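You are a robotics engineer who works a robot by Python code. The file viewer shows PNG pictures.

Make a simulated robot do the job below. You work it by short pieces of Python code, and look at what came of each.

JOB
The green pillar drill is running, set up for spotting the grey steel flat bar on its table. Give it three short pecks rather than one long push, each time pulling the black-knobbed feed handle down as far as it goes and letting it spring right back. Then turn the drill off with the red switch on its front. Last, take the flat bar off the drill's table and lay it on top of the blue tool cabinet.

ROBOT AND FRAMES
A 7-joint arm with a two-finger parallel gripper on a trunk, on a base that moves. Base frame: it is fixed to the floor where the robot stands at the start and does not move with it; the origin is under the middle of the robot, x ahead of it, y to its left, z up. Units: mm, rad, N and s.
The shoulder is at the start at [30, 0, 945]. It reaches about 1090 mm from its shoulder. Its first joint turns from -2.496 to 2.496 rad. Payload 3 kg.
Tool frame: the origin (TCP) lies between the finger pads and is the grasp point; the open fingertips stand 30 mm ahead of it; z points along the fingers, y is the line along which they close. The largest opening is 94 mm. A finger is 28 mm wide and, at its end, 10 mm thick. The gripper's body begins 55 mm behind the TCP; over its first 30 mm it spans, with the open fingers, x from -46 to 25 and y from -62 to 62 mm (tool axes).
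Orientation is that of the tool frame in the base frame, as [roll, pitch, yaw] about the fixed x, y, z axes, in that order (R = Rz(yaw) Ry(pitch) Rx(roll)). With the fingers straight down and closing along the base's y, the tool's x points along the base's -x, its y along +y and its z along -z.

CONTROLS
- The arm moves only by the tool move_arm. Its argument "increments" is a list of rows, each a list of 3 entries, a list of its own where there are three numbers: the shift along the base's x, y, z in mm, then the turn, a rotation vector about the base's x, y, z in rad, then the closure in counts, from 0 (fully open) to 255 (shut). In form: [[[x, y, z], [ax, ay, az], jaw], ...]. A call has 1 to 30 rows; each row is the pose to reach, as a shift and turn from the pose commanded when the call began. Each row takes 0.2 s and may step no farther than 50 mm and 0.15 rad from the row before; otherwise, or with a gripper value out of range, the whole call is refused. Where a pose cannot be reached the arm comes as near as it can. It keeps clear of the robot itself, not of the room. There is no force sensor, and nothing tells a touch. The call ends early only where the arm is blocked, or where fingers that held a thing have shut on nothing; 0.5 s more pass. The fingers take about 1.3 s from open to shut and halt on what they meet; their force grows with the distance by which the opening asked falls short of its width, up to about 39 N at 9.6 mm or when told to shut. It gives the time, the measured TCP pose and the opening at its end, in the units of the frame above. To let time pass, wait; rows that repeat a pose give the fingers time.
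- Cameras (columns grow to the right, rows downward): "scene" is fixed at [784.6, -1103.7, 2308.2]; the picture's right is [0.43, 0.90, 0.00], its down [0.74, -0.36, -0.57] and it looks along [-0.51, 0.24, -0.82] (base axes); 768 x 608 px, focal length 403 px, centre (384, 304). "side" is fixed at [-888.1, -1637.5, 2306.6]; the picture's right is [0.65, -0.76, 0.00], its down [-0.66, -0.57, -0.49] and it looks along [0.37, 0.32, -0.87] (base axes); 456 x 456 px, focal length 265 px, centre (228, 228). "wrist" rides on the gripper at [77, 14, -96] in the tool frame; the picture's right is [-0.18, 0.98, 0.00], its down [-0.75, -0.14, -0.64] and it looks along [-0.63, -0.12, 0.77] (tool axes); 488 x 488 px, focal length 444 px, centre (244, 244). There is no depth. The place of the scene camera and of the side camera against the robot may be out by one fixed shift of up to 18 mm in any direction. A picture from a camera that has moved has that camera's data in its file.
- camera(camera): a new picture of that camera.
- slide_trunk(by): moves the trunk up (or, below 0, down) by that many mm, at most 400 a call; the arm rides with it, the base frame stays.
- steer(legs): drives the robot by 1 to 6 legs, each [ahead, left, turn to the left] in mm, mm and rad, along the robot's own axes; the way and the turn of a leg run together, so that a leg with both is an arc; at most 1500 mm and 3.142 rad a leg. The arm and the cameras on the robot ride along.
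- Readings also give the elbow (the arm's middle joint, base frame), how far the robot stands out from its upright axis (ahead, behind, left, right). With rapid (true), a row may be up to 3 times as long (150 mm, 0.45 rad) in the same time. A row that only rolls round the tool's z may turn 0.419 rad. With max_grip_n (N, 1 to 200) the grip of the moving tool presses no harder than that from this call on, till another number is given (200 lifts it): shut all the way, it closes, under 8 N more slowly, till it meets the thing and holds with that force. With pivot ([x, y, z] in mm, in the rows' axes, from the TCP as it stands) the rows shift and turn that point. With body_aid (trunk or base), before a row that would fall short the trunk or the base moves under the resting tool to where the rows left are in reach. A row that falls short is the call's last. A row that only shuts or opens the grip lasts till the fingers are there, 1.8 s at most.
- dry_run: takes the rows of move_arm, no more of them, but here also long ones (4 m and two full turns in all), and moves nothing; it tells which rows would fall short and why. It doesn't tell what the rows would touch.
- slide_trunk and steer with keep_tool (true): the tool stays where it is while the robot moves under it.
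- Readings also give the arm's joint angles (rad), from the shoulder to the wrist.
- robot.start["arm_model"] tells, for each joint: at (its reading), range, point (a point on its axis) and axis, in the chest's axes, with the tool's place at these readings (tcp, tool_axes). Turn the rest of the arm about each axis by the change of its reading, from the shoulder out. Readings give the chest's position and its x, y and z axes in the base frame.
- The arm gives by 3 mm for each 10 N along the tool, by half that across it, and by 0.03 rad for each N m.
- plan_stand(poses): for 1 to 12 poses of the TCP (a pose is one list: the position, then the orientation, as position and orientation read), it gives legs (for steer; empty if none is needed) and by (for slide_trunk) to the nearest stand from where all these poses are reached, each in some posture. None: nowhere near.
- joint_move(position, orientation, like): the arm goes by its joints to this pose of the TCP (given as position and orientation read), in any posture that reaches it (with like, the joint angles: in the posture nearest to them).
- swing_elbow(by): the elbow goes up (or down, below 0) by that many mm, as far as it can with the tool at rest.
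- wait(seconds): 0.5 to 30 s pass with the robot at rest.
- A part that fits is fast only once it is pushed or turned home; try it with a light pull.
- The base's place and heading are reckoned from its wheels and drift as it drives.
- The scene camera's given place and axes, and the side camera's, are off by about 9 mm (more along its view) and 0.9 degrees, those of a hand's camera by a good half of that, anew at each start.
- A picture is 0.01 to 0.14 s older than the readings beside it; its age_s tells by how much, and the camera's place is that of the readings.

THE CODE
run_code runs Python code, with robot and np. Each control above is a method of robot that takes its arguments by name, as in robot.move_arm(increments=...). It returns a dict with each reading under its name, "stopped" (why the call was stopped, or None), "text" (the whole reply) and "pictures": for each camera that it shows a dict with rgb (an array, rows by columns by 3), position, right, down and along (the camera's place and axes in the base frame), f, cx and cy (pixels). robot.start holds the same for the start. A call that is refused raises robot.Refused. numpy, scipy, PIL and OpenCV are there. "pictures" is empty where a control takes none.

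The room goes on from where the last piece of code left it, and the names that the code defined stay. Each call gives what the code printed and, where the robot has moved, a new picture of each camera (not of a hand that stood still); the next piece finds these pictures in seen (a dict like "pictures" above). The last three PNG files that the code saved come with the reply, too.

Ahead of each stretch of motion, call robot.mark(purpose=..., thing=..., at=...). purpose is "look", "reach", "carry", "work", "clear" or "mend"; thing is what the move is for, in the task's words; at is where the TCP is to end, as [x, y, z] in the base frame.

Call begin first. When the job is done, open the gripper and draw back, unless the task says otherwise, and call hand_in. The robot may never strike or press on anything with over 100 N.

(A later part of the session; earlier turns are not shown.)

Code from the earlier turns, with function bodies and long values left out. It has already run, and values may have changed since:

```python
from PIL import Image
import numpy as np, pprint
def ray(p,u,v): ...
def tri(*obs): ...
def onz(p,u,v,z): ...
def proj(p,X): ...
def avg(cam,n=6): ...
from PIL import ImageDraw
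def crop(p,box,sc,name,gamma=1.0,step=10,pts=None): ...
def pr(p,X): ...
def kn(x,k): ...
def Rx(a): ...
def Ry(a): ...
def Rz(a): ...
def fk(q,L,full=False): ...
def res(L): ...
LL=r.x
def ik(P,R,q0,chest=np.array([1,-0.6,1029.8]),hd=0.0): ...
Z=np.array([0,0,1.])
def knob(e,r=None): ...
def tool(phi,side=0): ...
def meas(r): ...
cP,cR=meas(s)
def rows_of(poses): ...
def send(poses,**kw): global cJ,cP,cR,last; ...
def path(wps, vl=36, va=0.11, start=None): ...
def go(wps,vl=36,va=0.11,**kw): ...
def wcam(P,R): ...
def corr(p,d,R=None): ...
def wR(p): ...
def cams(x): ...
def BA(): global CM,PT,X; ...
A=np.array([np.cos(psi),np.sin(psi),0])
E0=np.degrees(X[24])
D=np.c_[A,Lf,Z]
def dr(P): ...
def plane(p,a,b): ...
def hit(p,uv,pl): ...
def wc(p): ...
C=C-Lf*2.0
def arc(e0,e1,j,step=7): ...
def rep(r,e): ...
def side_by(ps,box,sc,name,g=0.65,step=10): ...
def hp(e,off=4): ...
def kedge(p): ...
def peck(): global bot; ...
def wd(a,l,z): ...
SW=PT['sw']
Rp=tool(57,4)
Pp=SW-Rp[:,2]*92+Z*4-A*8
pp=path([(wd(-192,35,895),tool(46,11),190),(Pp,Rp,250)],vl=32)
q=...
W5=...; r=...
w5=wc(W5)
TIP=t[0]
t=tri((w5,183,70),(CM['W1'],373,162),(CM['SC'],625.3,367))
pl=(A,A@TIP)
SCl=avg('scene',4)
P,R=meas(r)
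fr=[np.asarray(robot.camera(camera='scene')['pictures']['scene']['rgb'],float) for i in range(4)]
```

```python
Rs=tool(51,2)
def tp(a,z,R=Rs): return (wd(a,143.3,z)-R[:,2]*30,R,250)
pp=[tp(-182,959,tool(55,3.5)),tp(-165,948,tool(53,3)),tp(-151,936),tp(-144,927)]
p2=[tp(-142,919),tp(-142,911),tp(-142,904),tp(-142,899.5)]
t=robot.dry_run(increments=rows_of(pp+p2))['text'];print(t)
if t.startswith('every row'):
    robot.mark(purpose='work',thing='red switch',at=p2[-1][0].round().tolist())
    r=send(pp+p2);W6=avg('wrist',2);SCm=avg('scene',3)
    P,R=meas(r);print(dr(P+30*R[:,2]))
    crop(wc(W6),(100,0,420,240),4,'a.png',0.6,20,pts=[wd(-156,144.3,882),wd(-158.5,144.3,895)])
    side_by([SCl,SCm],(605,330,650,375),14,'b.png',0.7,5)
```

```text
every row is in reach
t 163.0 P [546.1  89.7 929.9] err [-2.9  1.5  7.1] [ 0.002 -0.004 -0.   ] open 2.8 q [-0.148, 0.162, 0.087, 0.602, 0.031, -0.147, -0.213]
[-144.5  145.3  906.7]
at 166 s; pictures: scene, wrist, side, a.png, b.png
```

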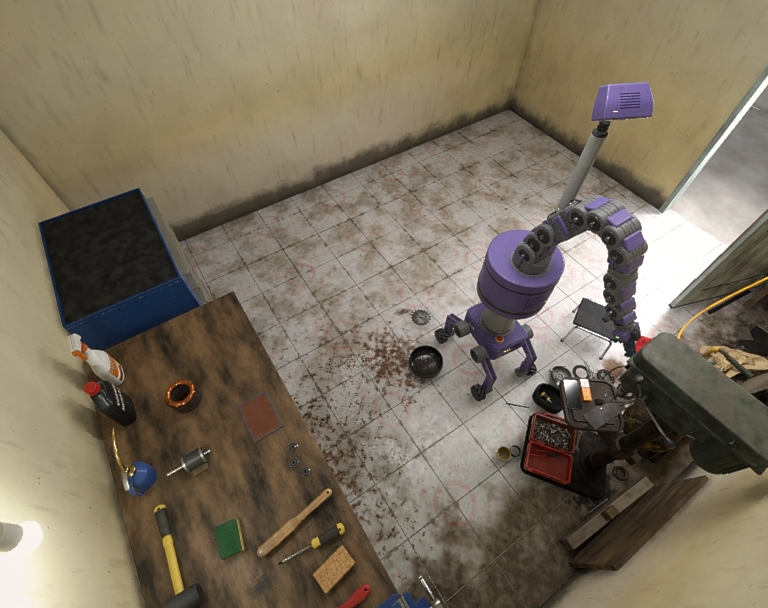

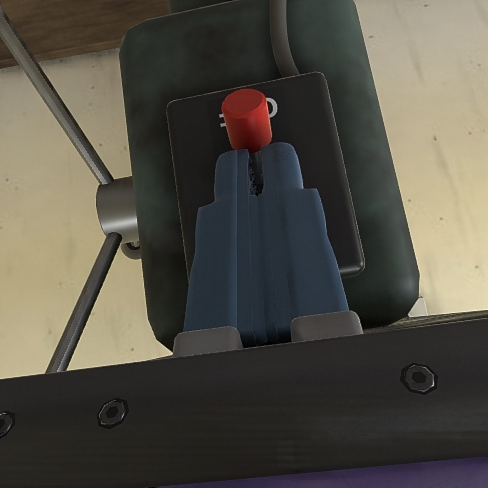

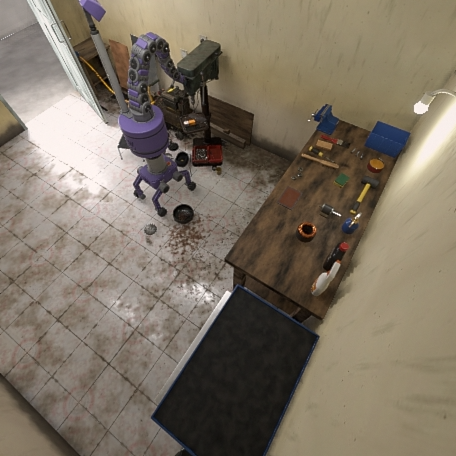

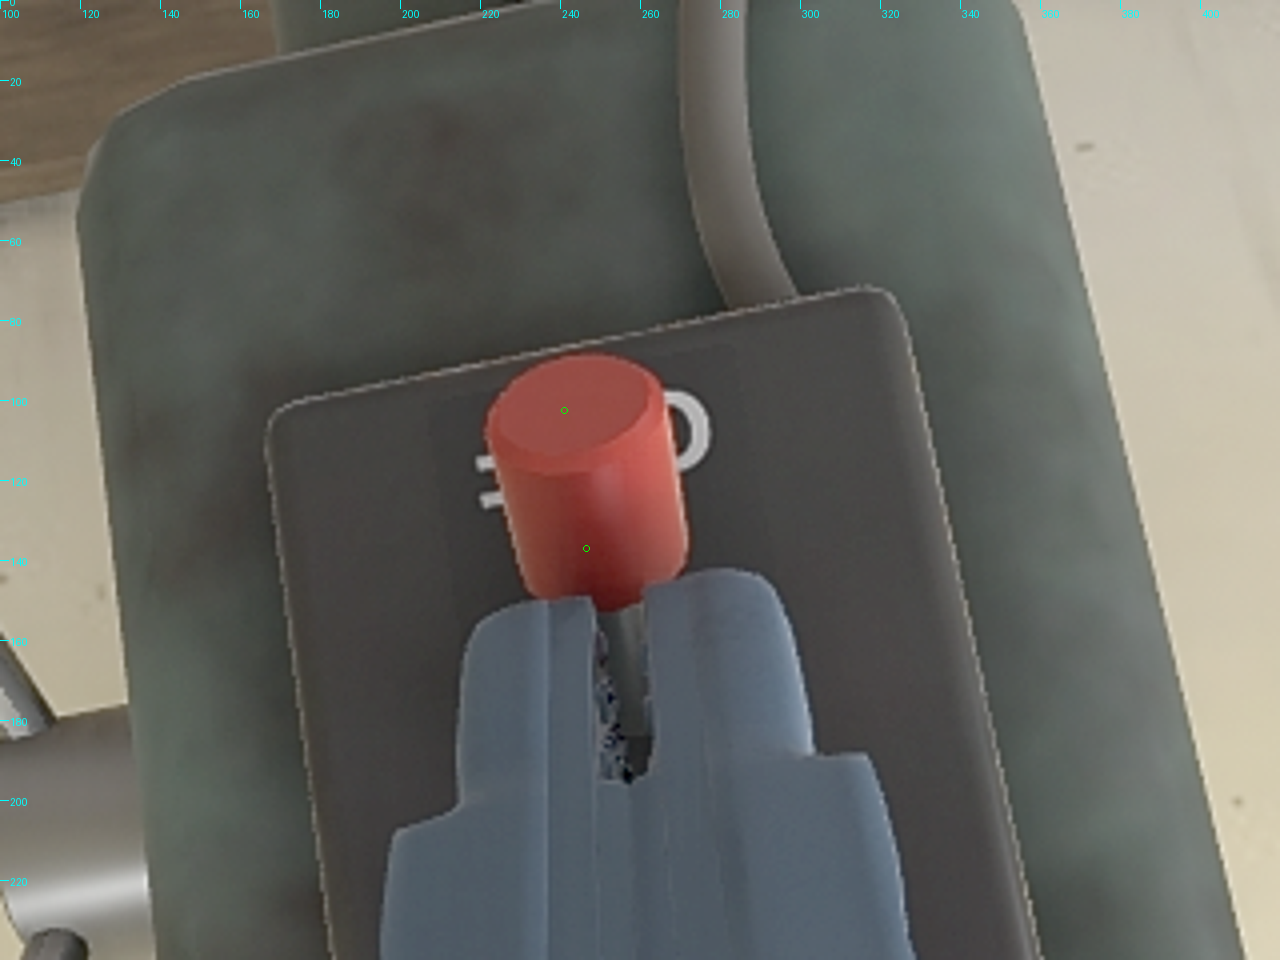

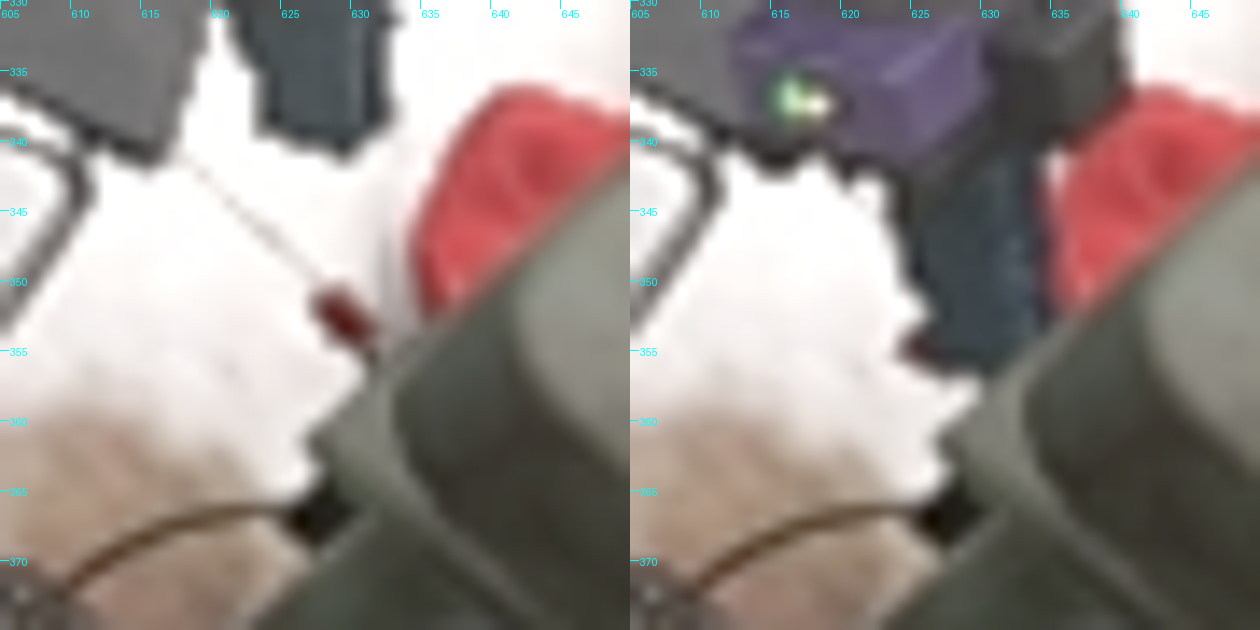

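```python
tgt=tp(-190,935,tool(60,4))
robot.mark(purpose='clear',thing='red switch',at=tgt[0].round().tolist())
r=send([tp(-153,912,tool(52,2)),tp(-172,925,tool(56,3)),tgt]);W7=avg('wrist',2)
crop(wc(W7),(100,0,420,240),3,'a.png',0.6,20,pts=[wd(-156,144.3,882),wd(-156,144.3,908)])
ZB=488
c1,c2,c3=[onz(CM['W1'],u,v,ZB) for u,v in[(258.8,55.2),(245.2,98),(355.6,82)]]
BC=(c2+c3)/2;U=(c3-c1)/np.linalg.norm(c3-c1);print(BC,U,np.linalg.norm(c2-c1),np.linalg.norm(c3-c1))
def btool(phi,U,up=True):
    phi=np.radians(phi);z=U*np.cos(phi)-Z*np.sin(phi);x=(U*np.sin(phi)+Z*np.cos(phi))*(1 if up else -1)
    return np.c_[x,np.cross(z,x),z]
rng=np.random.default_rng(0)
for cz in (1033,995):
  for phi in (25,32,40):
    R=btool(phi,U);P=BC-Z*6-R@[-14,0,30];sol=[]
    for i in range(8):
        q,er=ik(P,R,[rng.uniform(-.5,.8),.5,rng.uniform(-.4,.4),.3,rng.uniform(-2.8,2.8),rng.uniform(-.5,.5),rng.uniform(-3,3)],np.array([2,-1,cz]));sol.append((round(er,1),q.round(2).tolist()))
    print(cz,phi,P.round());[print('   ',x) for x in sorted(sol)[:5]]
```

```text
t 167.7 P [503.4  78.7 962.4] err [-2.4 -0.7  1.5] [-0.003 -0.006 -0.008] open 3.0 q [-0.122, 0.108, 0.075, 0.604, 0.047, -0.038, -0.202]
[672.45 106.45 488.  ] [-0.05746272  0.99834765  0.        ] 78.34717608184732 186.20767975569643
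1033 25 [674.  85. 507.]
    (np.float64(114.5), [0.17, 0.65, 0.04, 0.15, -2.02, -0.39, -2.56])
    (np.float64(114.5), [0.17, 0.65, 0.04, 0.15, 1.12, 0.39, 0.58])
    (np.float64(114.5), [0.17, 0.65, 0.04, 0.15, 1.12, 0.39, 0.58])
    (np.float64(114.5), [0.17, 0.65, 0.04, 0.15, 1.12, 0.39, 0.58])
    (np.float64(114.5), [0.17, 0.65, 0.04, 0.15, 1.12, 0.39, 0.59])
1033 32 [673.  88. 510.]
    (np.float64(96.1), [0.14, 0.65, 0.03, 0.14, -2.09, -0.37, -2.5])
    (np.float64(96.1), [0.14, 0.65, 0.03, 0.14, 1.06, 0.37, 0.64])
    (np.float64(96.1), [0.14, 0.65, 0.03, 0.14, 1.06, 0.37, 0.64])
    (np.float64(96.1), [0.14, 0.65, 0.03, 0.14, 1.06, 0.37, 0.64])
    (np.float64(96.1), [0.14, 0.65, 0.03, 0.14, 1.06, 0.37, 0.64])
1033 40 [673.  92. 512.]
    (np.float64(76.8), [0.11, 0.65, 0.03, 0.13, -2.17, -0.35, -2.42])
    (np.float64(76.8), [0.11, 0.65, 0.03, 0.13, 0.97, 0.35, 0.72])
    (np.float64(76.8), [0.11, 0.65, 0.03, 0.13, 0.97, 0.35, 0.72])
    (np.float64(76.8), [0.11, 0.65, 0.03, 0.13, 0.97, 0.35, 0.72])
    (np.float64(76.8), [0.11, 0.65, 0.03, 0.13, 0.97, 0.35, 0.72])
995 25 [674.  85. 507.]
    (np.float64(90.5), [0.17, 0.65, 0.04, 0.13, -2.05, -0.42, -2.5])
    (np.float64(90.5), [0.17, 0.65, 0.04, 0.13, -2.05, -0.42, -2.5])
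    (np.float64(90.5), [0.17, 0.65, 0.04, 0.13, -2.05, -0.42, -2.5])
    (np.float64(90.5), [0.17, 0.65, 0.04, 0.13, 1.1, 0.42, 0.64])
    (np.float64(90.5), [0.17, 0.65, 0.04, 0.13, 1.1, 0.42, 0.64])
995 32 [673.  88. 510.]
    (np.float64(72.4), [0.15, 0.65, 0.03, 0.12, 1.03, 0.4, 0.7])
    (np.float64(72.4), [0.15, 0.65, 0.04, 0.12, 1.03, 0.4, 0.7])
    (np.float64(72.4), [0.15, 0.65, 0.04, 0.12, 1.03, 0.4, 0.7])
    (np.float64(72.4), [0.15, 0.65, 0.04, 0.12, 1.03, 0.4, 0.7])
    (np.float64(72.4), [0.15, 0.65, 0.04, 0.12, 1.03, 0.4, 0.7])
995 40 [673.  92. 512.]
    (np.float64(53.4), [0.12, 0.65, 0.03, 0.11, -2.2, -0.38, -2.35])
    (np.float64(53.4), [0.12, 0.65, 0.03, 0.11, -2.2, -0.38, -2.35])
    (np.float64(53.4), [0.12, 0.65, 0.03, 0.11, -2.2, -0.38, -2.35])
    (np.float64(53.4), [0.12, 0.65, 0.03, 0.11, 0.94, 0.38, 0.79])
    (np.float64(53.4), [0.12, 0.65, 0.03, 0.11, 0.94, 0.38, 0.79])
at 168 s; pictures: scene, wrist, side, a.png
```

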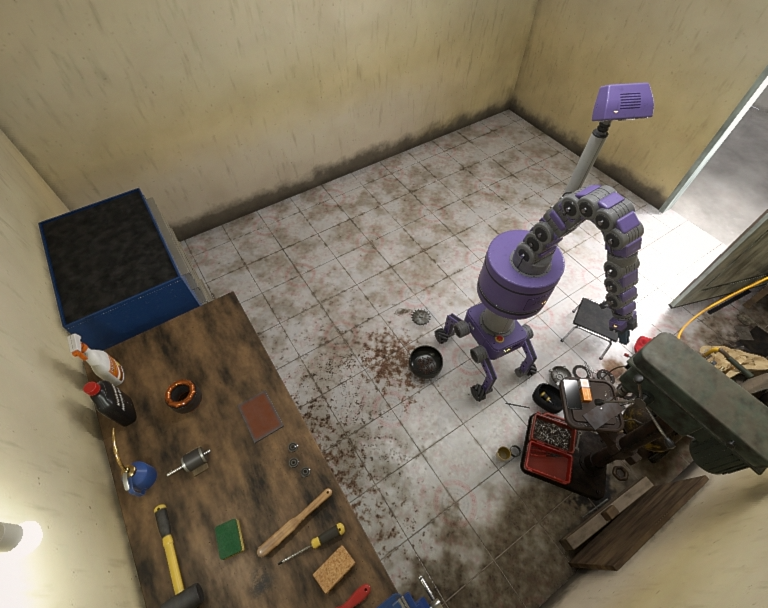

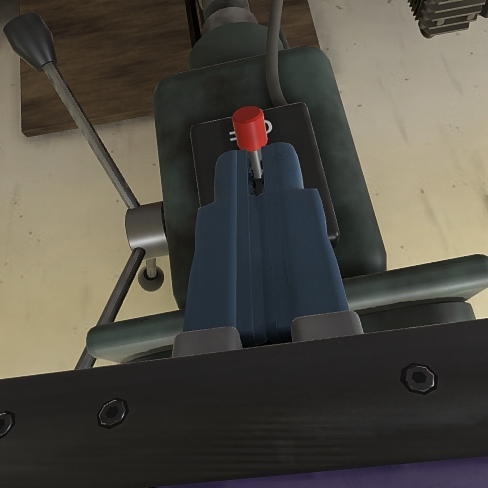

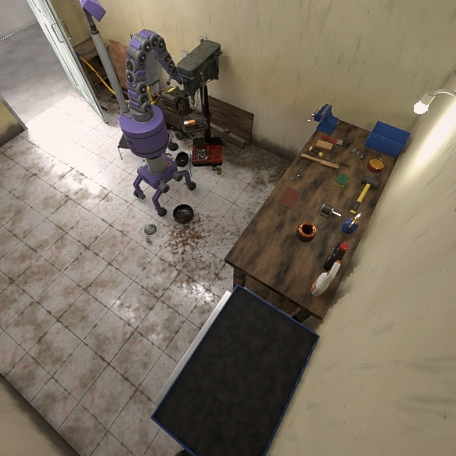

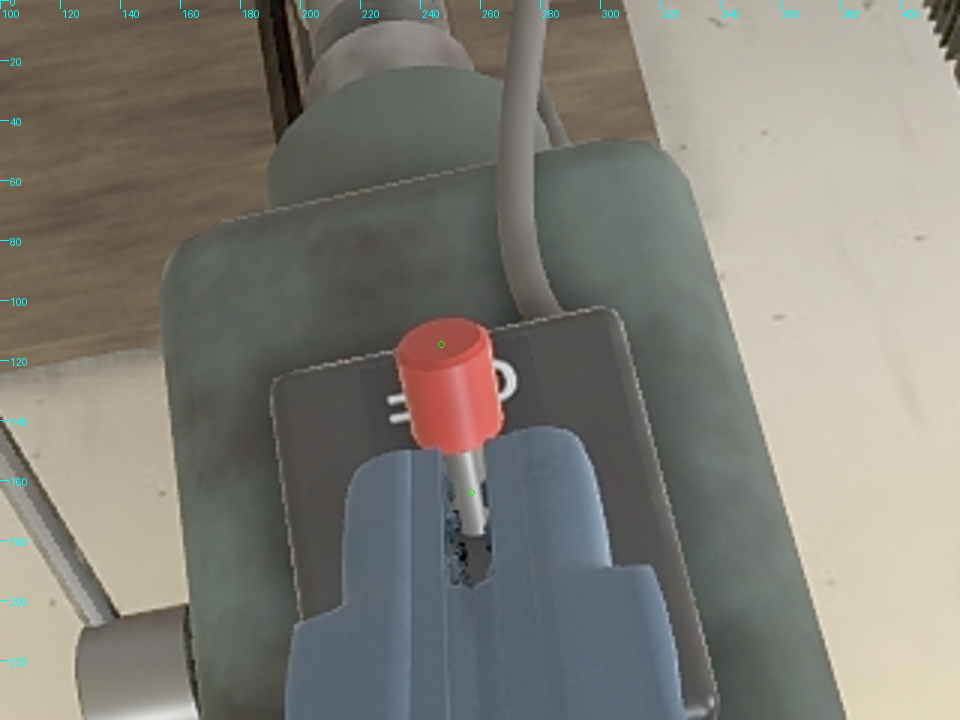

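```python
import cv2
SCn=dict(CM['SC'],rgb=avg('scene',5)['rgb']);SDn=dict(CM['SD'],rgb=avg('side',5)['rgb'])
def ortho(p,z,xr,yr,res,name,gamma=0.8,grid=200,draw=None):
    xs=np.arange(xr[1],xr[0],-res);ys=np.arange(yr[1],yr[0],-res)
    G=np.stack([*np.meshgrid(xs,ys,indexing='ij'),np.full((len(xs),len(ys)),z)],-1)-p['position'];d=G@p['along']
    u=p['cx']+p['f']*(G@p['right'])/d-.5;v=p['cy']+p['f']*(G@p['down'])/d-.5
    im=cv2.remap(np.asarray(p['rgb']).astype('uint8'),u.astype('float32'),v.astype('float32'),cv2.INTER_CUBIC)
    im=Image.fromarray(((im/255)**gamma*255).astype('uint8'));dd=ImageDraw.Draw(im)
    px=lambda x,y:((yr[1]-y)/res,(xr[1]-x)/res)
    for x in range(-(-xr[0]//grid)*grid,xr[1],grid):
        dd.text((2,px(x,0)[1]-5),str(x),fill='cyan')
        for y in range(-(-yr[0]//grid)*grid,yr[1],grid):
            a,b=px(x,y);dd.line([(a-4,b),(a+4,b)],fill='blue');dd.line([(a,b-4),(a,b+4)],fill='blue');dd.text((a-10,2),str(y),fill='cyan')
    if draw:draw(dd,px)
    im.save(name)
ortho(SCn,0,(-1400,1300),(-1600,800),2.4,'a.png')
ortho(SDn,0,(-1400,1300),(-1600,800),2.4,'b.png')
R=btool(32,U);P=BC-Z*6-R@[-14,0,30]
for bx in (100,200,300,400,500,600):
    print(bx,[(by,round(ik(P,R,[0,.6,.2,.3,1,.4,.5],np.array([bx,by,995]),np.arctan2(-60-by,680-bx))[1])) for by in (0,-100,-200,-300,-400,-500,-600,-700)])
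print(last['text'])
```

```text
100 [(0, 25), (-100, 21), (-200, 23), (-300, 34), (-400, 54), (-500, 85), (-600, 126), (-700, 177)]
200 [(0, 0), (-100, 0), (-200, 0), (-300, 0), (-400, 12), (-500, 39), (-600, 79), (-700, 130)]
300 [(0, 0), (-100, 0), (-200, 0), (-300, 0), (-400, 0), (-500, 4), (-600, 40), (-700, 91)]
400 [(0, 0), (-100, 0), (-200, 0), (-300, 0), (-400, 0), (-500, 0), (-600, 12), (-700, 60)]
500 [(0, 10), (-100, 20), (-200, 10), (-300, 0), (-400, 0), (-500, 0), (-600, 0), (-700, 39)]
600 [(0, 48), (-100, 63), (-200, 39), (-300, 4), (-400, 0), (-500, 0), (-600, 0), (-700, 27)]
time_s: 167.7
position: [503.4, 78.7, 962.4]
orientation: [3.076, 0.529, -2.969]
opening: 3.0
joint angles: [-0.122, 0.108, 0.075, 0.604, 0.047, -0.038, -0.202]
elbow: [297.8, 7.2, 1371.9]
joints allow a turn about the tool's z of: [4.887, -4.712]
trunk travel left (down, up): [-42.0, 348.0]
robot x, y, heading: [1.0, -0.0, -0.002]
stands out: [531.0, 299.0, 250.0, 269.0]
chest position: [1.4, 0.7, 1036.7]
chest axes: [[1.0, 0.0, -0.0019], [0.0, 1.0, -0.0007], [0.0019, 0.0007, 1.0]]
at 168 s; pictures: a.png, b.png
```

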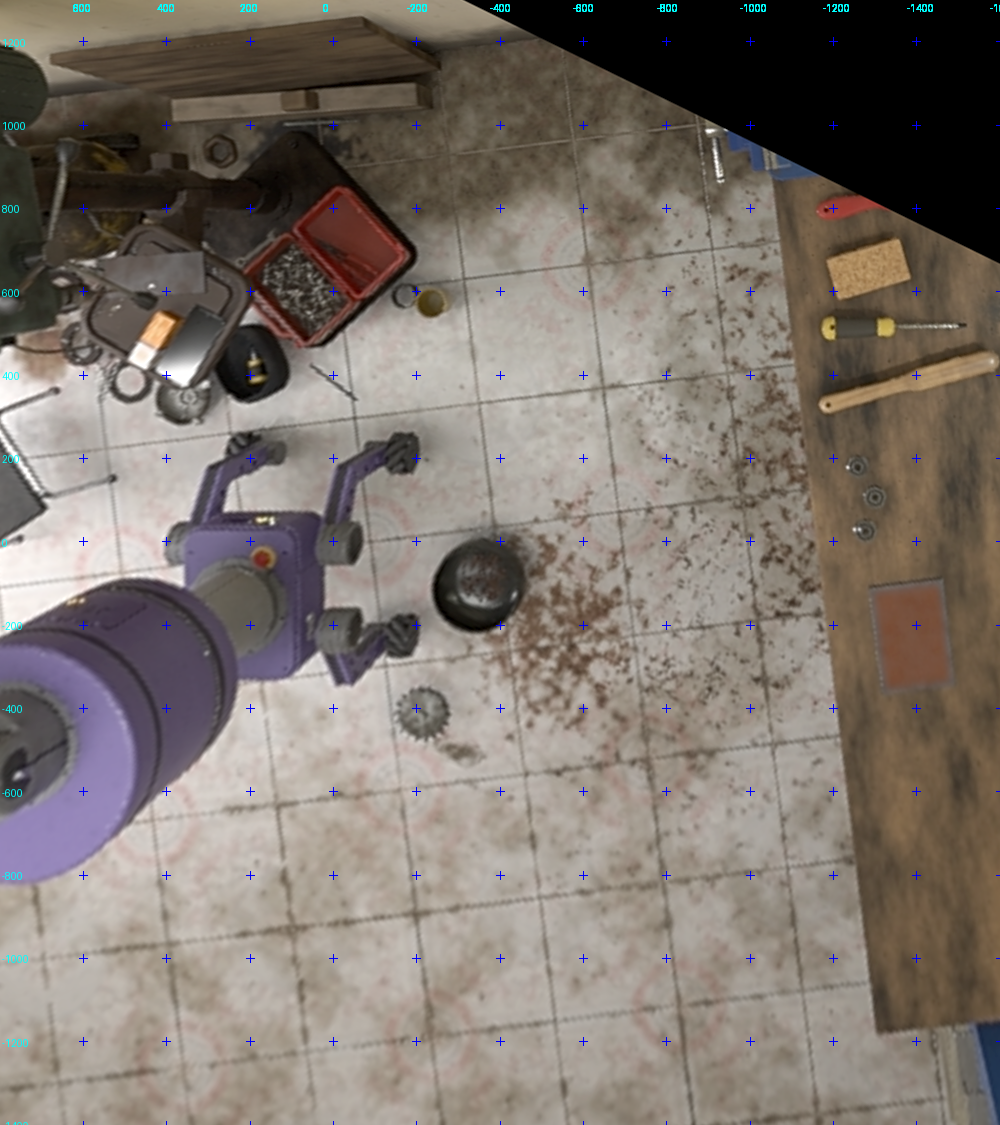

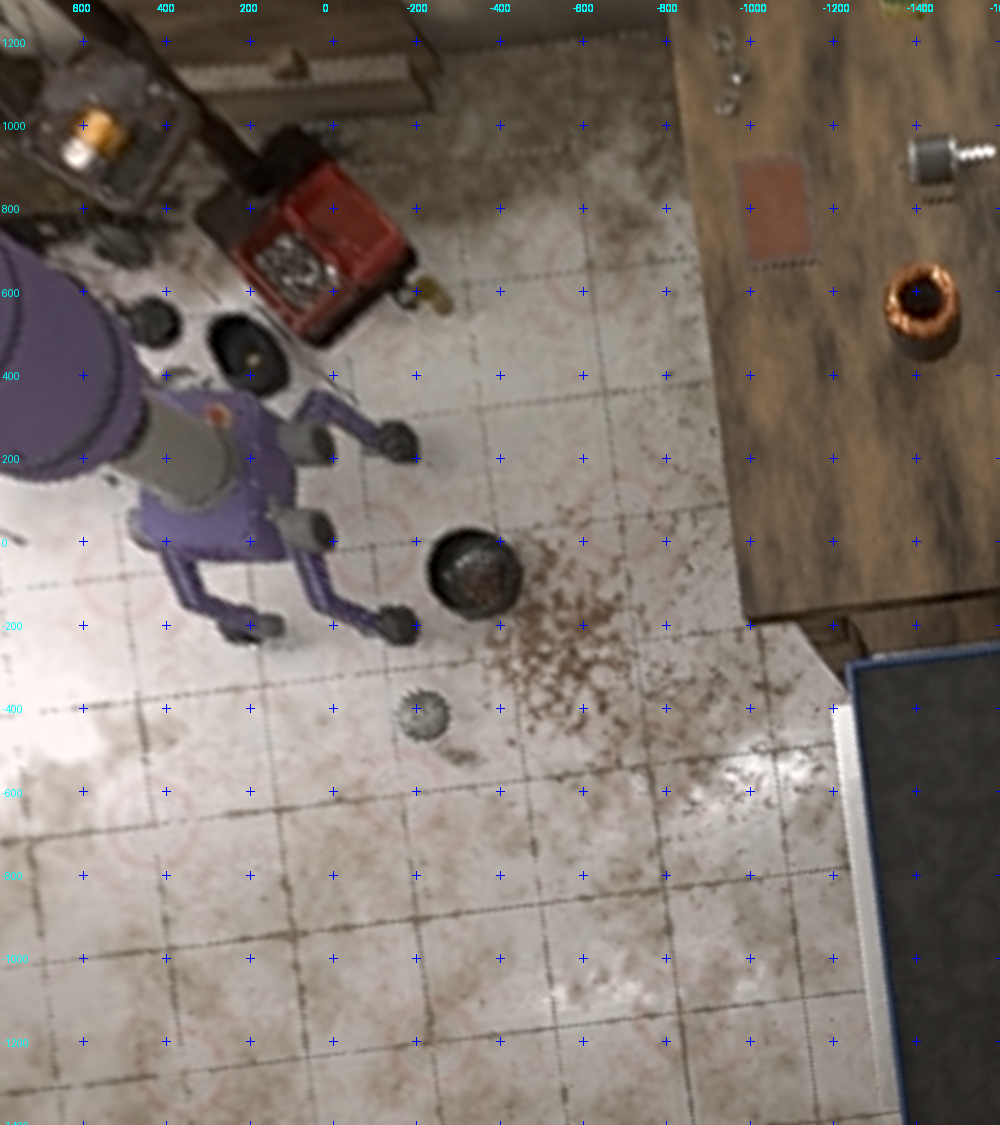

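```python
def feet(x,y,th):
    out=[]
    for sx in(1,-1):
        for sy in(1,-1):
            c=np.array([[140,112],[255,112],[255,212],[140,212]])*[sx,sy];out.append(c@Rz(th)[:2,:2].T+[x,y])
    return out
def dfeet(dd,px):
    for f in feet(0,0,0):dd.polygon([px(*p) for p in f],outline='lime')
ortho(SCn,45,(-550,800),(-700,550),1.2,'a.png',grid=100,draw=dfeet)
ortho(SDn,45,(-550,800),(-700,550),1.2,'b.png',grid=100,draw=dfeet)
def segd(p,a,b):
    t=np.clip((p-a)@(b-a)/((b-a)@(b-a)),0,1);return np.linalg.norm(p-a-t*(b-a))
def armpts(q,chest,hd): return fk(q,LL,True)[3]@Rz(hd).T+chest
K1=knob(E0-120,168)
def kclear(q,chest,hd):
    p=armpts(q,chest,hd);return min(segd(K1,a,b) for a,b in zip(p,p[1:]))-17
for phi in (28,34):
  R=btool(phi,U);P=BC-Z*6-R@[-14,0,30];print(phi)
  for bx in (180,220,260,300,340):
    o=[]
    for by in (-100,-180,-260,-340,-420):
        ch=np.array([bx,by,997.]);hd=-0.6
        q,er=ik(P,R,[hd-np.arctan2(-100-by,680-bx),.55,0,.25,1,.4,.5],ch,hd);o.append((by,round(er),float(q[1].round(2)),round(kclear(q,ch,hd))))
    print(bx,o)
```

```text
28
180 [(-100, 7, 0.65, 90), (-180, 8, 0.65, 91), (-260, 13, 0.65, 90), (-340, 24, 0.65, 85), (-420, 41, 0.65, 76)]
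220 [(-100, 0, 0.64, 98), (-180, 0, 0.64, 98), (-260, 2, 0.65, 97), (-340, 11, 0.65, 94), (-420, 27, 0.65, 85)]
260 [(-100, 0, 0.63, 101), (-180, 0, 0.63, 99), (-260, 0, 0.64, 98), (-340, 0, 0.65, 100), (-420, 14, 0.65, 94)]
300 [(-100, 0, 0.63, 104), (-180, 0, 0.63, 102), (-260, 0, 0.63, 99), (-340, 0, 0.64, 98), (-420, 4, 0.65, 100)]
340 [(-100, 0, 0.63, 107), (-180, 0, 0.63, 104), (-260, 0, 0.63, 100), (-340, 0, 0.63, 97), (-420, 0, 0.64, 98)]
34
180 [(-100, 0, 0.63, 74), (-180, 0, 0.63, 75), (-260, 0, 0.64, 76), (-340, 10, 0.65, 72), (-420, 30, 0.65, 62)]
220 [(-100, 0, 0.62, 76), (-180, 0, 0.62, 76), (-260, 0, 0.62, 76), (-340, 0, 0.64, 77), (-420, 14, 0.65, 71)]
260 [(-100, 0, 0.61, 79), (-180, 0, 0.61, 77), (-260, 0, 0.61, 76), (-340, 0, 0.62, 76), (-420, 0, 0.65, 80)]
300 [(-100, 0, 0.61, 81), (-180, 0, 0.61, 80), (-260, 0, 0.61, 77), (-340, 0, 0.61, 75), (-420, 0, 0.63, 77)]
340 [(-100, 0, 0.61, 83), (-180, 0, 0.61, 82), (-260, 0, 0.61, 78), (-340, 0, 0.61, 75), (-420, 0, 0.62, 76)]
at 168 s; pictures: a.png, b.png
```

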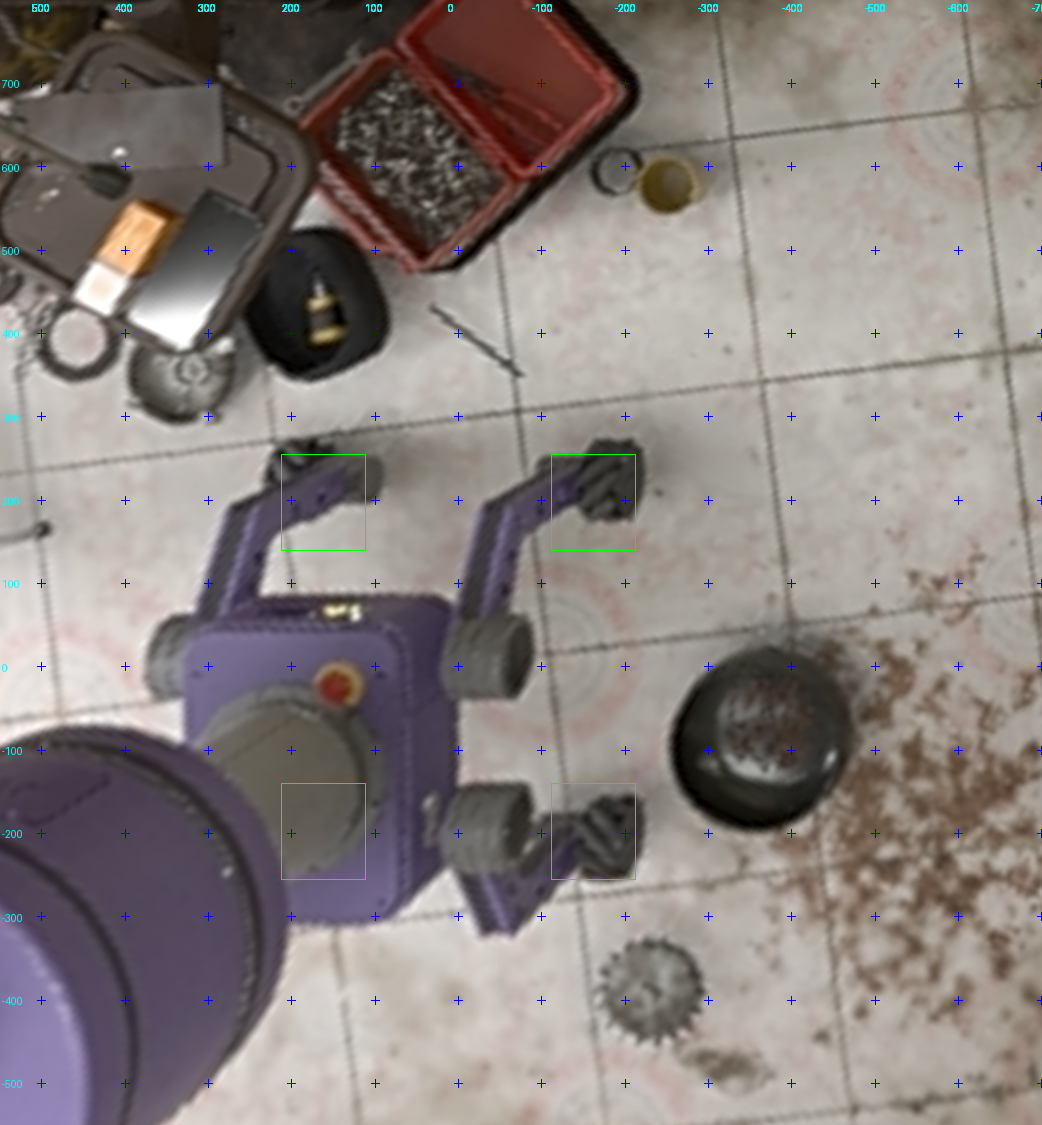

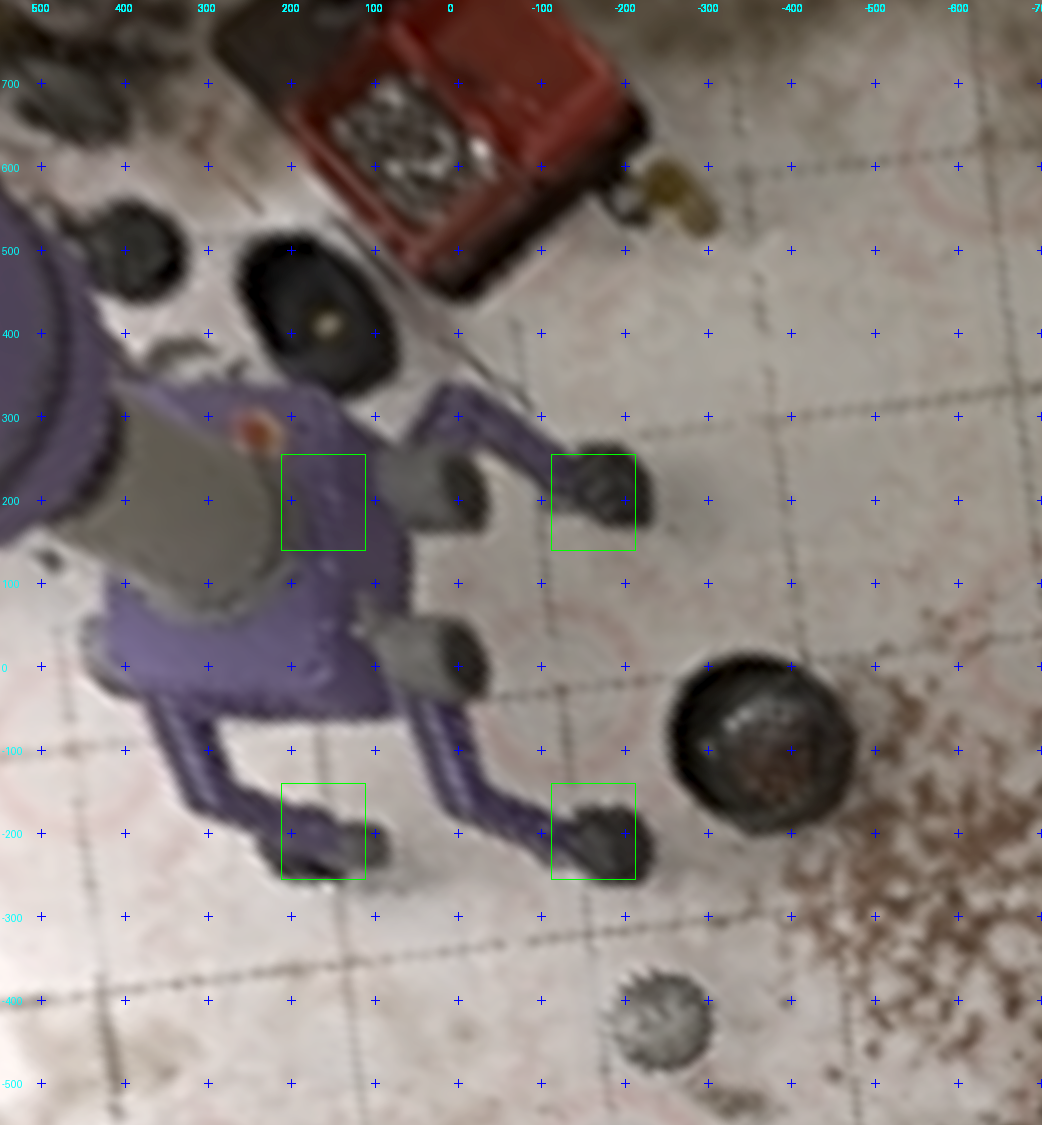

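```python
from scipy import ndimage
from scipy.optimize import differential_evolution
RES=2.;X0,Y0=-1500,-1700;NX,NY=1400,1300
occ=np.zeros((NX,NY),'uint8');g=lambda x,y:(int((y-Y0)/RES),int((x-X0)/RES))
for x,y,rr in[(-88,-364,112),(-413,-213,63),(345,335,66),(577,-190,35),(565,-265,45),(150,525,12),(-50,480,30)]:cv2.circle(occ,g(x,y),int(rr/RES),1,-1)
for poly in[[(340,180),(330,130),(370,80),(430,80),(500,120),(525,170),(510,240),(420,260),(365,230)],[(455,-5),(460,50),(780,330),(990,60),(680,-215),(650,-205)],[(-470,-1225),(1100,-1040),(1100,-1690),(-420,-1690)],[(-1215,-1440),(-545,-1360),(-500,-1690),(-1190,-1690)]]:
    cv2.fillPoly(occ,[np.array([g(*p) for p in poly])],1)
cv2.line(occ,g(428,55),g(338,-55),1,4)
DT=(ndimage.distance_transform_edt(1-occ)-ndimage.distance_transform_edt(occ))*RES
fo=np.array([[167,155],[167,188],[167,220],[191,220],[215,220],[239,220],[263,220],[263,188],[263,155],[247,122],[247,90],[215,90],[183,90],[183,122]])
FP=np.concatenate([fo*[a,b] for a in(1,-1) for b in(1,-1)]).astype(float)
def clear(S):
    S=np.atleast_2d(S);c,s_=np.cos(S[:,2:]),np.sin(S[:,2:])
    x=S[:,:1]+c*FP[:,0]-s_*FP[:,1];y=S[:,1:2]+s_*FP[:,0]+c*FP[:,1]
    return DT[np.clip(((x-X0)/RES).astype(int),0,NX-1),np.clip(((y-Y0)/RES).astype(int),0,NY-1)].min(1)
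def legpath(S,leg,n=14):
    t=np.linspace(0,1,n+1)[1:];w=leg[2]*t+1e-9
    a=(np.sin(w)*leg[0]-(1-np.cos(w))*leg[1])*t/w;b=((1-np.cos(w))*leg[0]+np.sin(w)*leg[1])*t/w
    c,s_=np.cos(S[2]),np.sin(S[2]);return np.c_[S[0]+c*a-s_*b,S[1]+s_*a+c*b,S[2]+w]
def route(S,legs,n=14):
    o=[]
    for l in legs:p=legpath(S,l,n);o.append(p);S=p[-1]
    return np.concatenate(o)
def cost(v):
    L=v.reshape(-1,3);p=route([0,0,0],L);E=p[-1];sh=E[:2]+29*np.array([np.cos(E[2]),np.sin(E[2])])
    return -min(clear(p).min(),55)+2*max(0,np.linalg.norm(sh-[683,-95])-430)+0.02*(np.linalg.norm(L[:,:2],axis=1).sum()+280*np.abs(L[:,2]).sum())
for nl in(1,2,3):
  for seed in range(3):
    o=differential_evolution(cost,[(-150,400),(-400,300),(-1.3,1.3)]*nl,seed=seed,maxiter=150,popsize=15,tol=1e-4,polish=False)
    L=o.x.reshape(-1,3);p=route([0,0,0],L,40);print(nl,L.round(2).tolist(),'end',p[-1].round(2),'clear',clear(p).min().round(),clear(p)[-1].round())
```

```text
1 [[360.69, -167.1, -0.64]] end [ 285.44 -266.99   -0.64] clear -38.0 -33.0
1 [[287.56, -137.86, -0.48]] end [ 244.07 -200.45   -0.48] clear -38.0 -34.0
1 [[340.58, -161.06, -0.64]] end [ 268.17 -255.45   -0.64] clear -40.0 -33.0
2 [[129.91, -113.1, -0.8], [232.55, 115.86, -0.35]] end [ 298.3  -278.07   -1.15] clear -6.0 -2.0
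2 [[35.36, -39.98, -0.65], [223.13, 62.94, -0.02]] end [ 235.2  -135.46   -0.67] clear -6.0 -3.0
2 [[118.33, -106.87, -0.64], [126.36, 103.76, -0.06]] end [ 240.64 -133.58   -0.7 ] clear -6.0 -2.0
3 [[106.59, -155.37, -0.59], [93.13, -5.61, -0.42], [131.2, 150.78, -0.03]] end [ 313.59 -280.76   -1.04] clear -6.0 -2.0
3 [[138.36, -174.29, -0.9], [11.98, 13.83, -0.05], [234.95, 162.55, -0.14]] end [ 326.08 -326.87   -1.09] clear -6.0 2.0
3 [[158.34, -125.3, -0.89], [58.92, 22.07, -0.26], [176.56, 122.93, 0.15]] end [ 326.85 -311.61   -1.01] clear -6.0 -2.0
at 168 s; pictures: none, as the robot has not moved
```

```python
xs=np.arange(-900,720,10);ys=np.arange(-1000,260,10);ths=np.radians(np.arange(-180,180,3))
GX,GY=np.meshgrid(xs,ys,indexing='ij')
CL=np.stack([clear(np.c_[GX.ravel(),GY.ravel(),np.full(GX.size,t)]).reshape(GX.shape) for t in ths],-1)
SH=np.hypot(GX[...,None]+29*np.cos(ths)-683,GY[...,None]+29*np.sin(ths)+85)
i0=(list(xs).index(0),list(ys).index(0),60);print('start',CL[i0])
for m in (10,15,20,25,30,40,50):
    lab,_=ndimage.label(CL>=m,np.ones((3,3,3)));loc,_=ndimage.label((CL>=m)&(GX[...,None]>-150),np.ones((3,3,3)))
    o=[]
    for M in (CL>=m,lab==lab[i0],loc==loc[i0]):
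        i=np.unravel_index(np.where(M,SH,1e9).argmin(),SH.shape);o.append((int(xs[i[0]]),int(ys[i[1]]),round(np.degrees(ths[i[2]])),round(SH[i])))
    print(m,'any',o[0],'connected',o[1],'direct',o[2])
for phi in (30,34,37,40,44):
    R=btool(phi,U);P=BC-Z*6-R@[-14,0,30];o=[]
    for ang in (0,25,50):
      for dist in range(640,400,-10):
        a=np.radians(ang);ch=np.array([683-(dist+29)*np.cos(a),-85-(dist+29)*np.sin(a),996.])
        q,er=ik(P,R,[0,.55,0,.25,1,.4,.5],ch,a)
        if er<0.3:o.append((ang,dist,round(kclear(q,ch,a))));break
    print(phi,o)
```

```text
start 52.839379254491625
10 any (660, -300, -3, 217) connected (660, -300, -3, 217) direct (660, -300, -3, 217)
15 any (680, -310, 0, 226) connected (680, -310, 0, 226) direct (680, -310, 0, 226)
20 any (680, -320, 0, 236) connected (680, -320, 0, 236) direct (680, -320, 0, 236)
25 any (620, -320, -9, 242) connected (620, -320, -9, 242) direct (620, -320, -9, 242)
30 any (660, -330, -3, 247) connected (660, -330, -3, 247) direct (660, -330, -3, 247)
40 any (650, -350, -3, 267) connected (650, -350, -3, 267) direct (30, 0, 0, 630)
50 any (640, -360, -6, 278) connected (640, -360, -6, 278) direct (20, 10, 0, 641)
30 [(0, 470, 87), (25, 490, 90), (50, 510, 94)]
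34 [(0, 510, 71), (25, 520, 76), (50, 530, 80)]
37 [(0, 530, 59), (25, 540, 65), (50, 540, 69)]
40 [(0, 550, 48), (25, 550, 54), (50, 550, 57)]
44 [(0, 570, 33), (25, 560, 39), (50, 560, 43)]
at 168 s; pictures: none, as the robot has not moved
```

```python
from scipy.sparse import coo_matrix
from scipy.sparse.csgraph import dijkstra
occ2=occ.copy();cv2.line(occ2,g(428,55),g(338,-55),0,5)
DT2=(ndimage.distance_transform_edt(1-occ2)-ndimage.distance_transform_edt(occ2))*RES
HP=np.array([[x,y] for x in np.linspace(-263,263,14) for y in np.linspace(-220,220,12)])
def clear2(S):
    S=np.atleast_2d(S);c,s_=np.cos(S[:,2:]),np.sin(S[:,2:])
    x=S[:,:1]+c*HP[:,0]-s_*HP[:,1];y=S[:,1:2]+s_*HP[:,0]+c*HP[:,1]
    return DT2[np.clip(((x-X0)/RES).astype(int),0,NX-1),np.clip(((y-Y0)/RES).astype(int),0,NY-1)].min(1)
CL2=np.stack([clear2(np.c_[GX.ravel(),GY.ravel(),np.full(GX.size,t)]).reshape(GX.shape) for t in ths],-1)
def shortest(M,goal):
    idx=-np.ones(M.shape,int);idx[M]=np.arange(M.sum());I=[];J=[];Wt=[]
    import itertools
    for d in itertools.product((-1,0,1),repeat=3):
        if d<=(0,0,0):continue
        a=idx[tuple(slice(max(0,-k),n-max(0,k)) for k,n in zip(d,M.shape))];b=idx[tuple(slice(max(0,k),n-max(0,-k)) for k,n in zip(d,M.shape))]
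        ok=(a>=0)&(b>=0);I.append(a[ok]);J.append(b[ok]);Wt.append(np.full(ok.sum(),np.linalg.norm(np.array(d)*[10,10,14])))
    G=coo_matrix((np.concatenate(Wt),(np.concatenate(I),np.concatenate(J))),shape=(M.sum(),)*2).tocsr()
    dist,pre=dijkstra(G,False,idx[i0],True);dd=np.where(goal[M],dist,np.inf);k=dd.argmin()
    if not np.isfinite(dd[k]):return None,None
    co=np.argwhere(M);p=[];L=dd[k]
    while k>=0:p.append([xs[co[k,0]],ys[co[k,1]],ths[co[k,2]]]);k=pre[k]
    return L,np.array(p[::-1])
for nm,M in[('wheels30',CL>=30),('wheels22',CL>=22),('hull25',(CL>=25)&(CL2>=25)),('hull0',(CL>=20)&(CL2>=0))]:
    L,p=shortest(M,SH<=495);print(nm,L)
    if L:
        for x in list(p[::max(1,len(p)//12)])+[p[-1]]:print('   ',x[:2],round(np.degrees(x[2])),clear(x).round(),clear2(x).round())
```

```text
wheels30 482.3577043204516
    [0. 0.] 0 [53.] [34.]
    [  0. -30.] -3 [41.] [6.]
    [-10. -60.] -6 [40.] [-22.]
    [-10. -90.] -9 [36.] [-50.]
    [ -10. -120.] -12 [34.] [-78.]
    [ -10. -150.] -15 [37.] [-106.]
    [ -20. -180.] -18 [36.] [-92.]
    [  10. -190.] -24 [36.] [-95.]
    [  40. -190.] -30 [32.] [-104.]
    [  70. -170.] -36 [32.] [-84.]
    [ 100. -160.] -36 [33.] [-57.]
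    [ 130. -150.] -36 [30.] [-33.]
    [ 160. -140.] -36 [34.] [-7.]
    [ 170. -140.] -36 [33.] [-2.]
wheels22 455.52047048867354
    [0. 0.] 0 [53.] [34.]
    [  0. -30.] 0 [28.] [4.]
    [  0. -60.] -6 [33.] [-22.]
    [  0. -90.] -9 [27.] [-46.]
    [   0. -120.] -12 [25.] [-73.]
    [ -10. -150.] -18 [36.] [-98.]
    [   0. -170.] -27 [23.] [-99.]
    [  30. -170.] -30 [30.] [-97.]
    [  60. -170.] -33 [27.] [-90.]
    [  90. -160.] -36 [27.] [-64.]
    [ 120. -160.] -36 [25.] [-46.]
    [ 150. -150.] -36 [25.] [-21.]
    [ 170. -140.] -36 [33.] [-2.]
hull25 2804.2857505422635
    [0. 0.] 0 [53.] [34.]
    [-210.  100.] 0 [34.] [35.]
    [-420.  100.] 0 [124.] [34.]
    [-630.  100.] 0 [32.] [33.]
    [-770.  -30.] 0 [32.] [32.]
    [-770. -240.] 0 [66.] [33.]
    [-770. -450.] 0 [34.] [34.]
    [-580. -550.] 0 [54.] [56.]
    [-370. -720.] 0 [26.] [26.]
    [-160. -730.] 0 [62.] [36.]
    [  50. -730.] 0 [37.] [34.]
    [ 260. -730.] 0 [57.] [57.]
    [ 470. -580.] 0 [75.] [50.]
    [ 500. -550.] -3 [92.] [25.]
hull0 2705.6030123185387
    [0. 0.] 0 [53.] [34.]
    [-190.   90.] 0 [23.] [22.]
    [-380.   90.] 0 [97.] [24.]
    [-570.   90.] 0 [24.] [24.]
    [-760.   40.] 0 [29.] [29.]
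    [-760. -150.] 0 [42.] [22.]
    [-760. -340.] 0 [27.] [24.]
    [-700. -520.] 0 [28.] [28.]
    [-510. -620.] 0 [52.] [52.]
    [-320. -720.] 0 [25.] [26.]
    [-130. -720.] 0 [72.] [26.]
    [  60. -720.] 0 [26.] [25.]
    [ 250. -530.] 42 [22.] [17.]
    [ 320. -460.] 45 [25.] [6.]
at 168 s; pictures: none, as the robot has not moved
```

```python
ES=tri((CM['SC'],499.3,338.4),(CM['SD'],168.3,163.7));print('estop',ES);ES=ES[0]
legs=[[-90,125,0],[-730,0,0],[0,-645,0]]
p=route([0,0,0],legs+[[340,-270,0],[800,10,0],[180,240,0]],30);print([ (clear(p[i*30:i*30+30]).min().round(),clear2(p[i*30:i*30+30]).min().round()) for i in range(6)])
Rb=btool(31,U);Pb=BC-Z*6-Rb@[-14,0,30]
for st in ([500,-540,0],[560,-570,0],[450,-560,0.3]):
    ch=np.array([st[0],st[1],996.]);q=np.array([st[2]-1.2,.6,0,.25,-.8,-.4,-2.5]);o=[]
    for b in (0,50,100,150,200,250,300):
        q,er=ik(Pb-U*b+Z*min(b/2,25),Rb,q,ch,st[2]);o.append((b,round(er),q.round(2).tolist()))
    print(st);[print('   ',x) for x in o]
```

```text
estop (array([ 97.6, -44.6, 390. ]), [0.2, 0.2])
[(np.float64(56.0), np.float64(38.0)), (np.float64(56.0), np.float64(56.0)), (np.float64(82.0), np.float64(82.0)), (np.float64(95.0), np.float64(95.0)), (np.float64(86.0), np.float64(87.0)), (np.float64(70.0), np.float64(11.0))]
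[500, -540, 0]
    (0, 0, [-1.46, 0.63, 0.17, 0.3, -0.56, -0.34, -3.0])
    (50, 0, [-1.71, 0.61, 0.4, 0.35, -0.76, -0.39, -3.0])
    (100, 0, [-1.85, 0.62, 0.53, 0.37, -0.89, -0.42, -3.0])
    (150, 3, [-1.94, 0.64, 0.63, 0.39, -0.99, -0.45, -3.0])
    (200, 32, [-1.82, 0.65, 0.63, 0.39, -1.13, -0.46, -3.0])
    (250, 59, [-1.66, 0.65, 0.63, 0.39, -1.33, -0.45, -3.0])
    (300, 82, [-1.48, 0.65, 0.63, 0.39, -1.55, -0.45, -3.0])
[560, -570, 0]
    (0, 0, [-1.57, 0.63, 0.14, 0.29, -0.4, -0.33, -3.0])
    (50, 0, [-1.81, 0.61, 0.35, 0.35, -0.57, -0.38, -3.0])
    (100, 0, [-1.97, 0.61, 0.49, 0.38, -0.7, -0.41, -3.0])
    (150, 0, [-2.1, 0.63, 0.61, 0.4, -0.81, -0.44, -3.0])
    (200, 21, [-2.08, 0.65, 0.63, 0.41, -0.86, -0.47, -3.0])
    (250, 55, [-1.98, 0.65, 0.63, 0.42, -0.98, -0.47, -3.0])
    (300, 88, [-1.79, 0.65, 0.63, 0.42, -1.23, -0.46, -3.0])
[450, -560, 0.3]
    (0, 0, [-0.97, 0.64, 0.11, 0.27, -0.66, -0.31, -2.95])
    (50, 0, [-1.15, 0.61, 0.28, 0.33, -0.8, -0.36, -3.0])
    (100, 0, [-1.3, 0.61, 0.44, 0.35, -0.95, -0.4, -3.0])
    (150, 0, [-1.42, 0.63, 0.57, 0.36, -1.08, -0.43, -3.0])
    (200, 9, [-1.44, 0.65, 0.63, 0.37, -1.19, -0.45, -3.0])
    (250, 34, [-1.29, 0.65, 0.63, 0.37, -1.37, -0.45, -3.0])
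    (300, 55, [-1.13, 0.65, 0.63, 0.37, -1.55, -0.45, -3.0])
at 168 s; pictures: none, as the robot has not moved
```

```python
robot.mark(purpose='reach',thing='grey steel flat bar',at=Pb.round().tolist())
def drive(legs,**kw):
    global cP,cR,last
    r=robot.steer(legs=[[float(v) for v in l] for l in legs],**kw);last=r;cP,cR=meas(r)
    print(r['stopped'],'t',r['time_s'],'base',r['robot x, y, heading'],'P',r['position'],'open',r['opening']);return r
r=drive(legs)
def base_view(name='a.png',off=None):
    global SCn,SDn
    SCn=dict(CM['SC'],rgb=avg('scene',4)['rgb']);SDn=dict(CM['SD'],rgb=avg('side',4)['rgb'])
    b=np.array(last['robot x, y, heading']) if off is None else off
    def df(dd,px):
        for sx in(1,-1):
            for sy in(1,-1):
                c=np.array([[167,158],[263,158],[263,220],[167,220]])*[sx,sy];dd.polygon([px(*p) for p in c@Rz(b[2])[:2,:2].T+b[:2]],outline='lime')
    bx,by=int(round(b[0],-2)),int(round(b[1],-2));ims=[]
    for p in(SCn,SDn):ortho(p,45,(bx-500,bx+500),(by-450,by+450),1.3,'/tmp/t.bmp',grid=100,draw=df);ims.append(Image.open('/tmp/t.bmp').copy())
    im=Image.new('RGB',(2*ims[0].width,ims[0].height));im.paste(ims[0],(0,0));im.paste(ims[1],(ims[0].width,0));im.save(name)
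base_view()
```

```text
None t 176.0 base [-830.1, -546.7, 0.007] P [-329.3, -464.7, 961.7] open 3.0
at 176 s; pictures: scene, wrist, side, a.png
```

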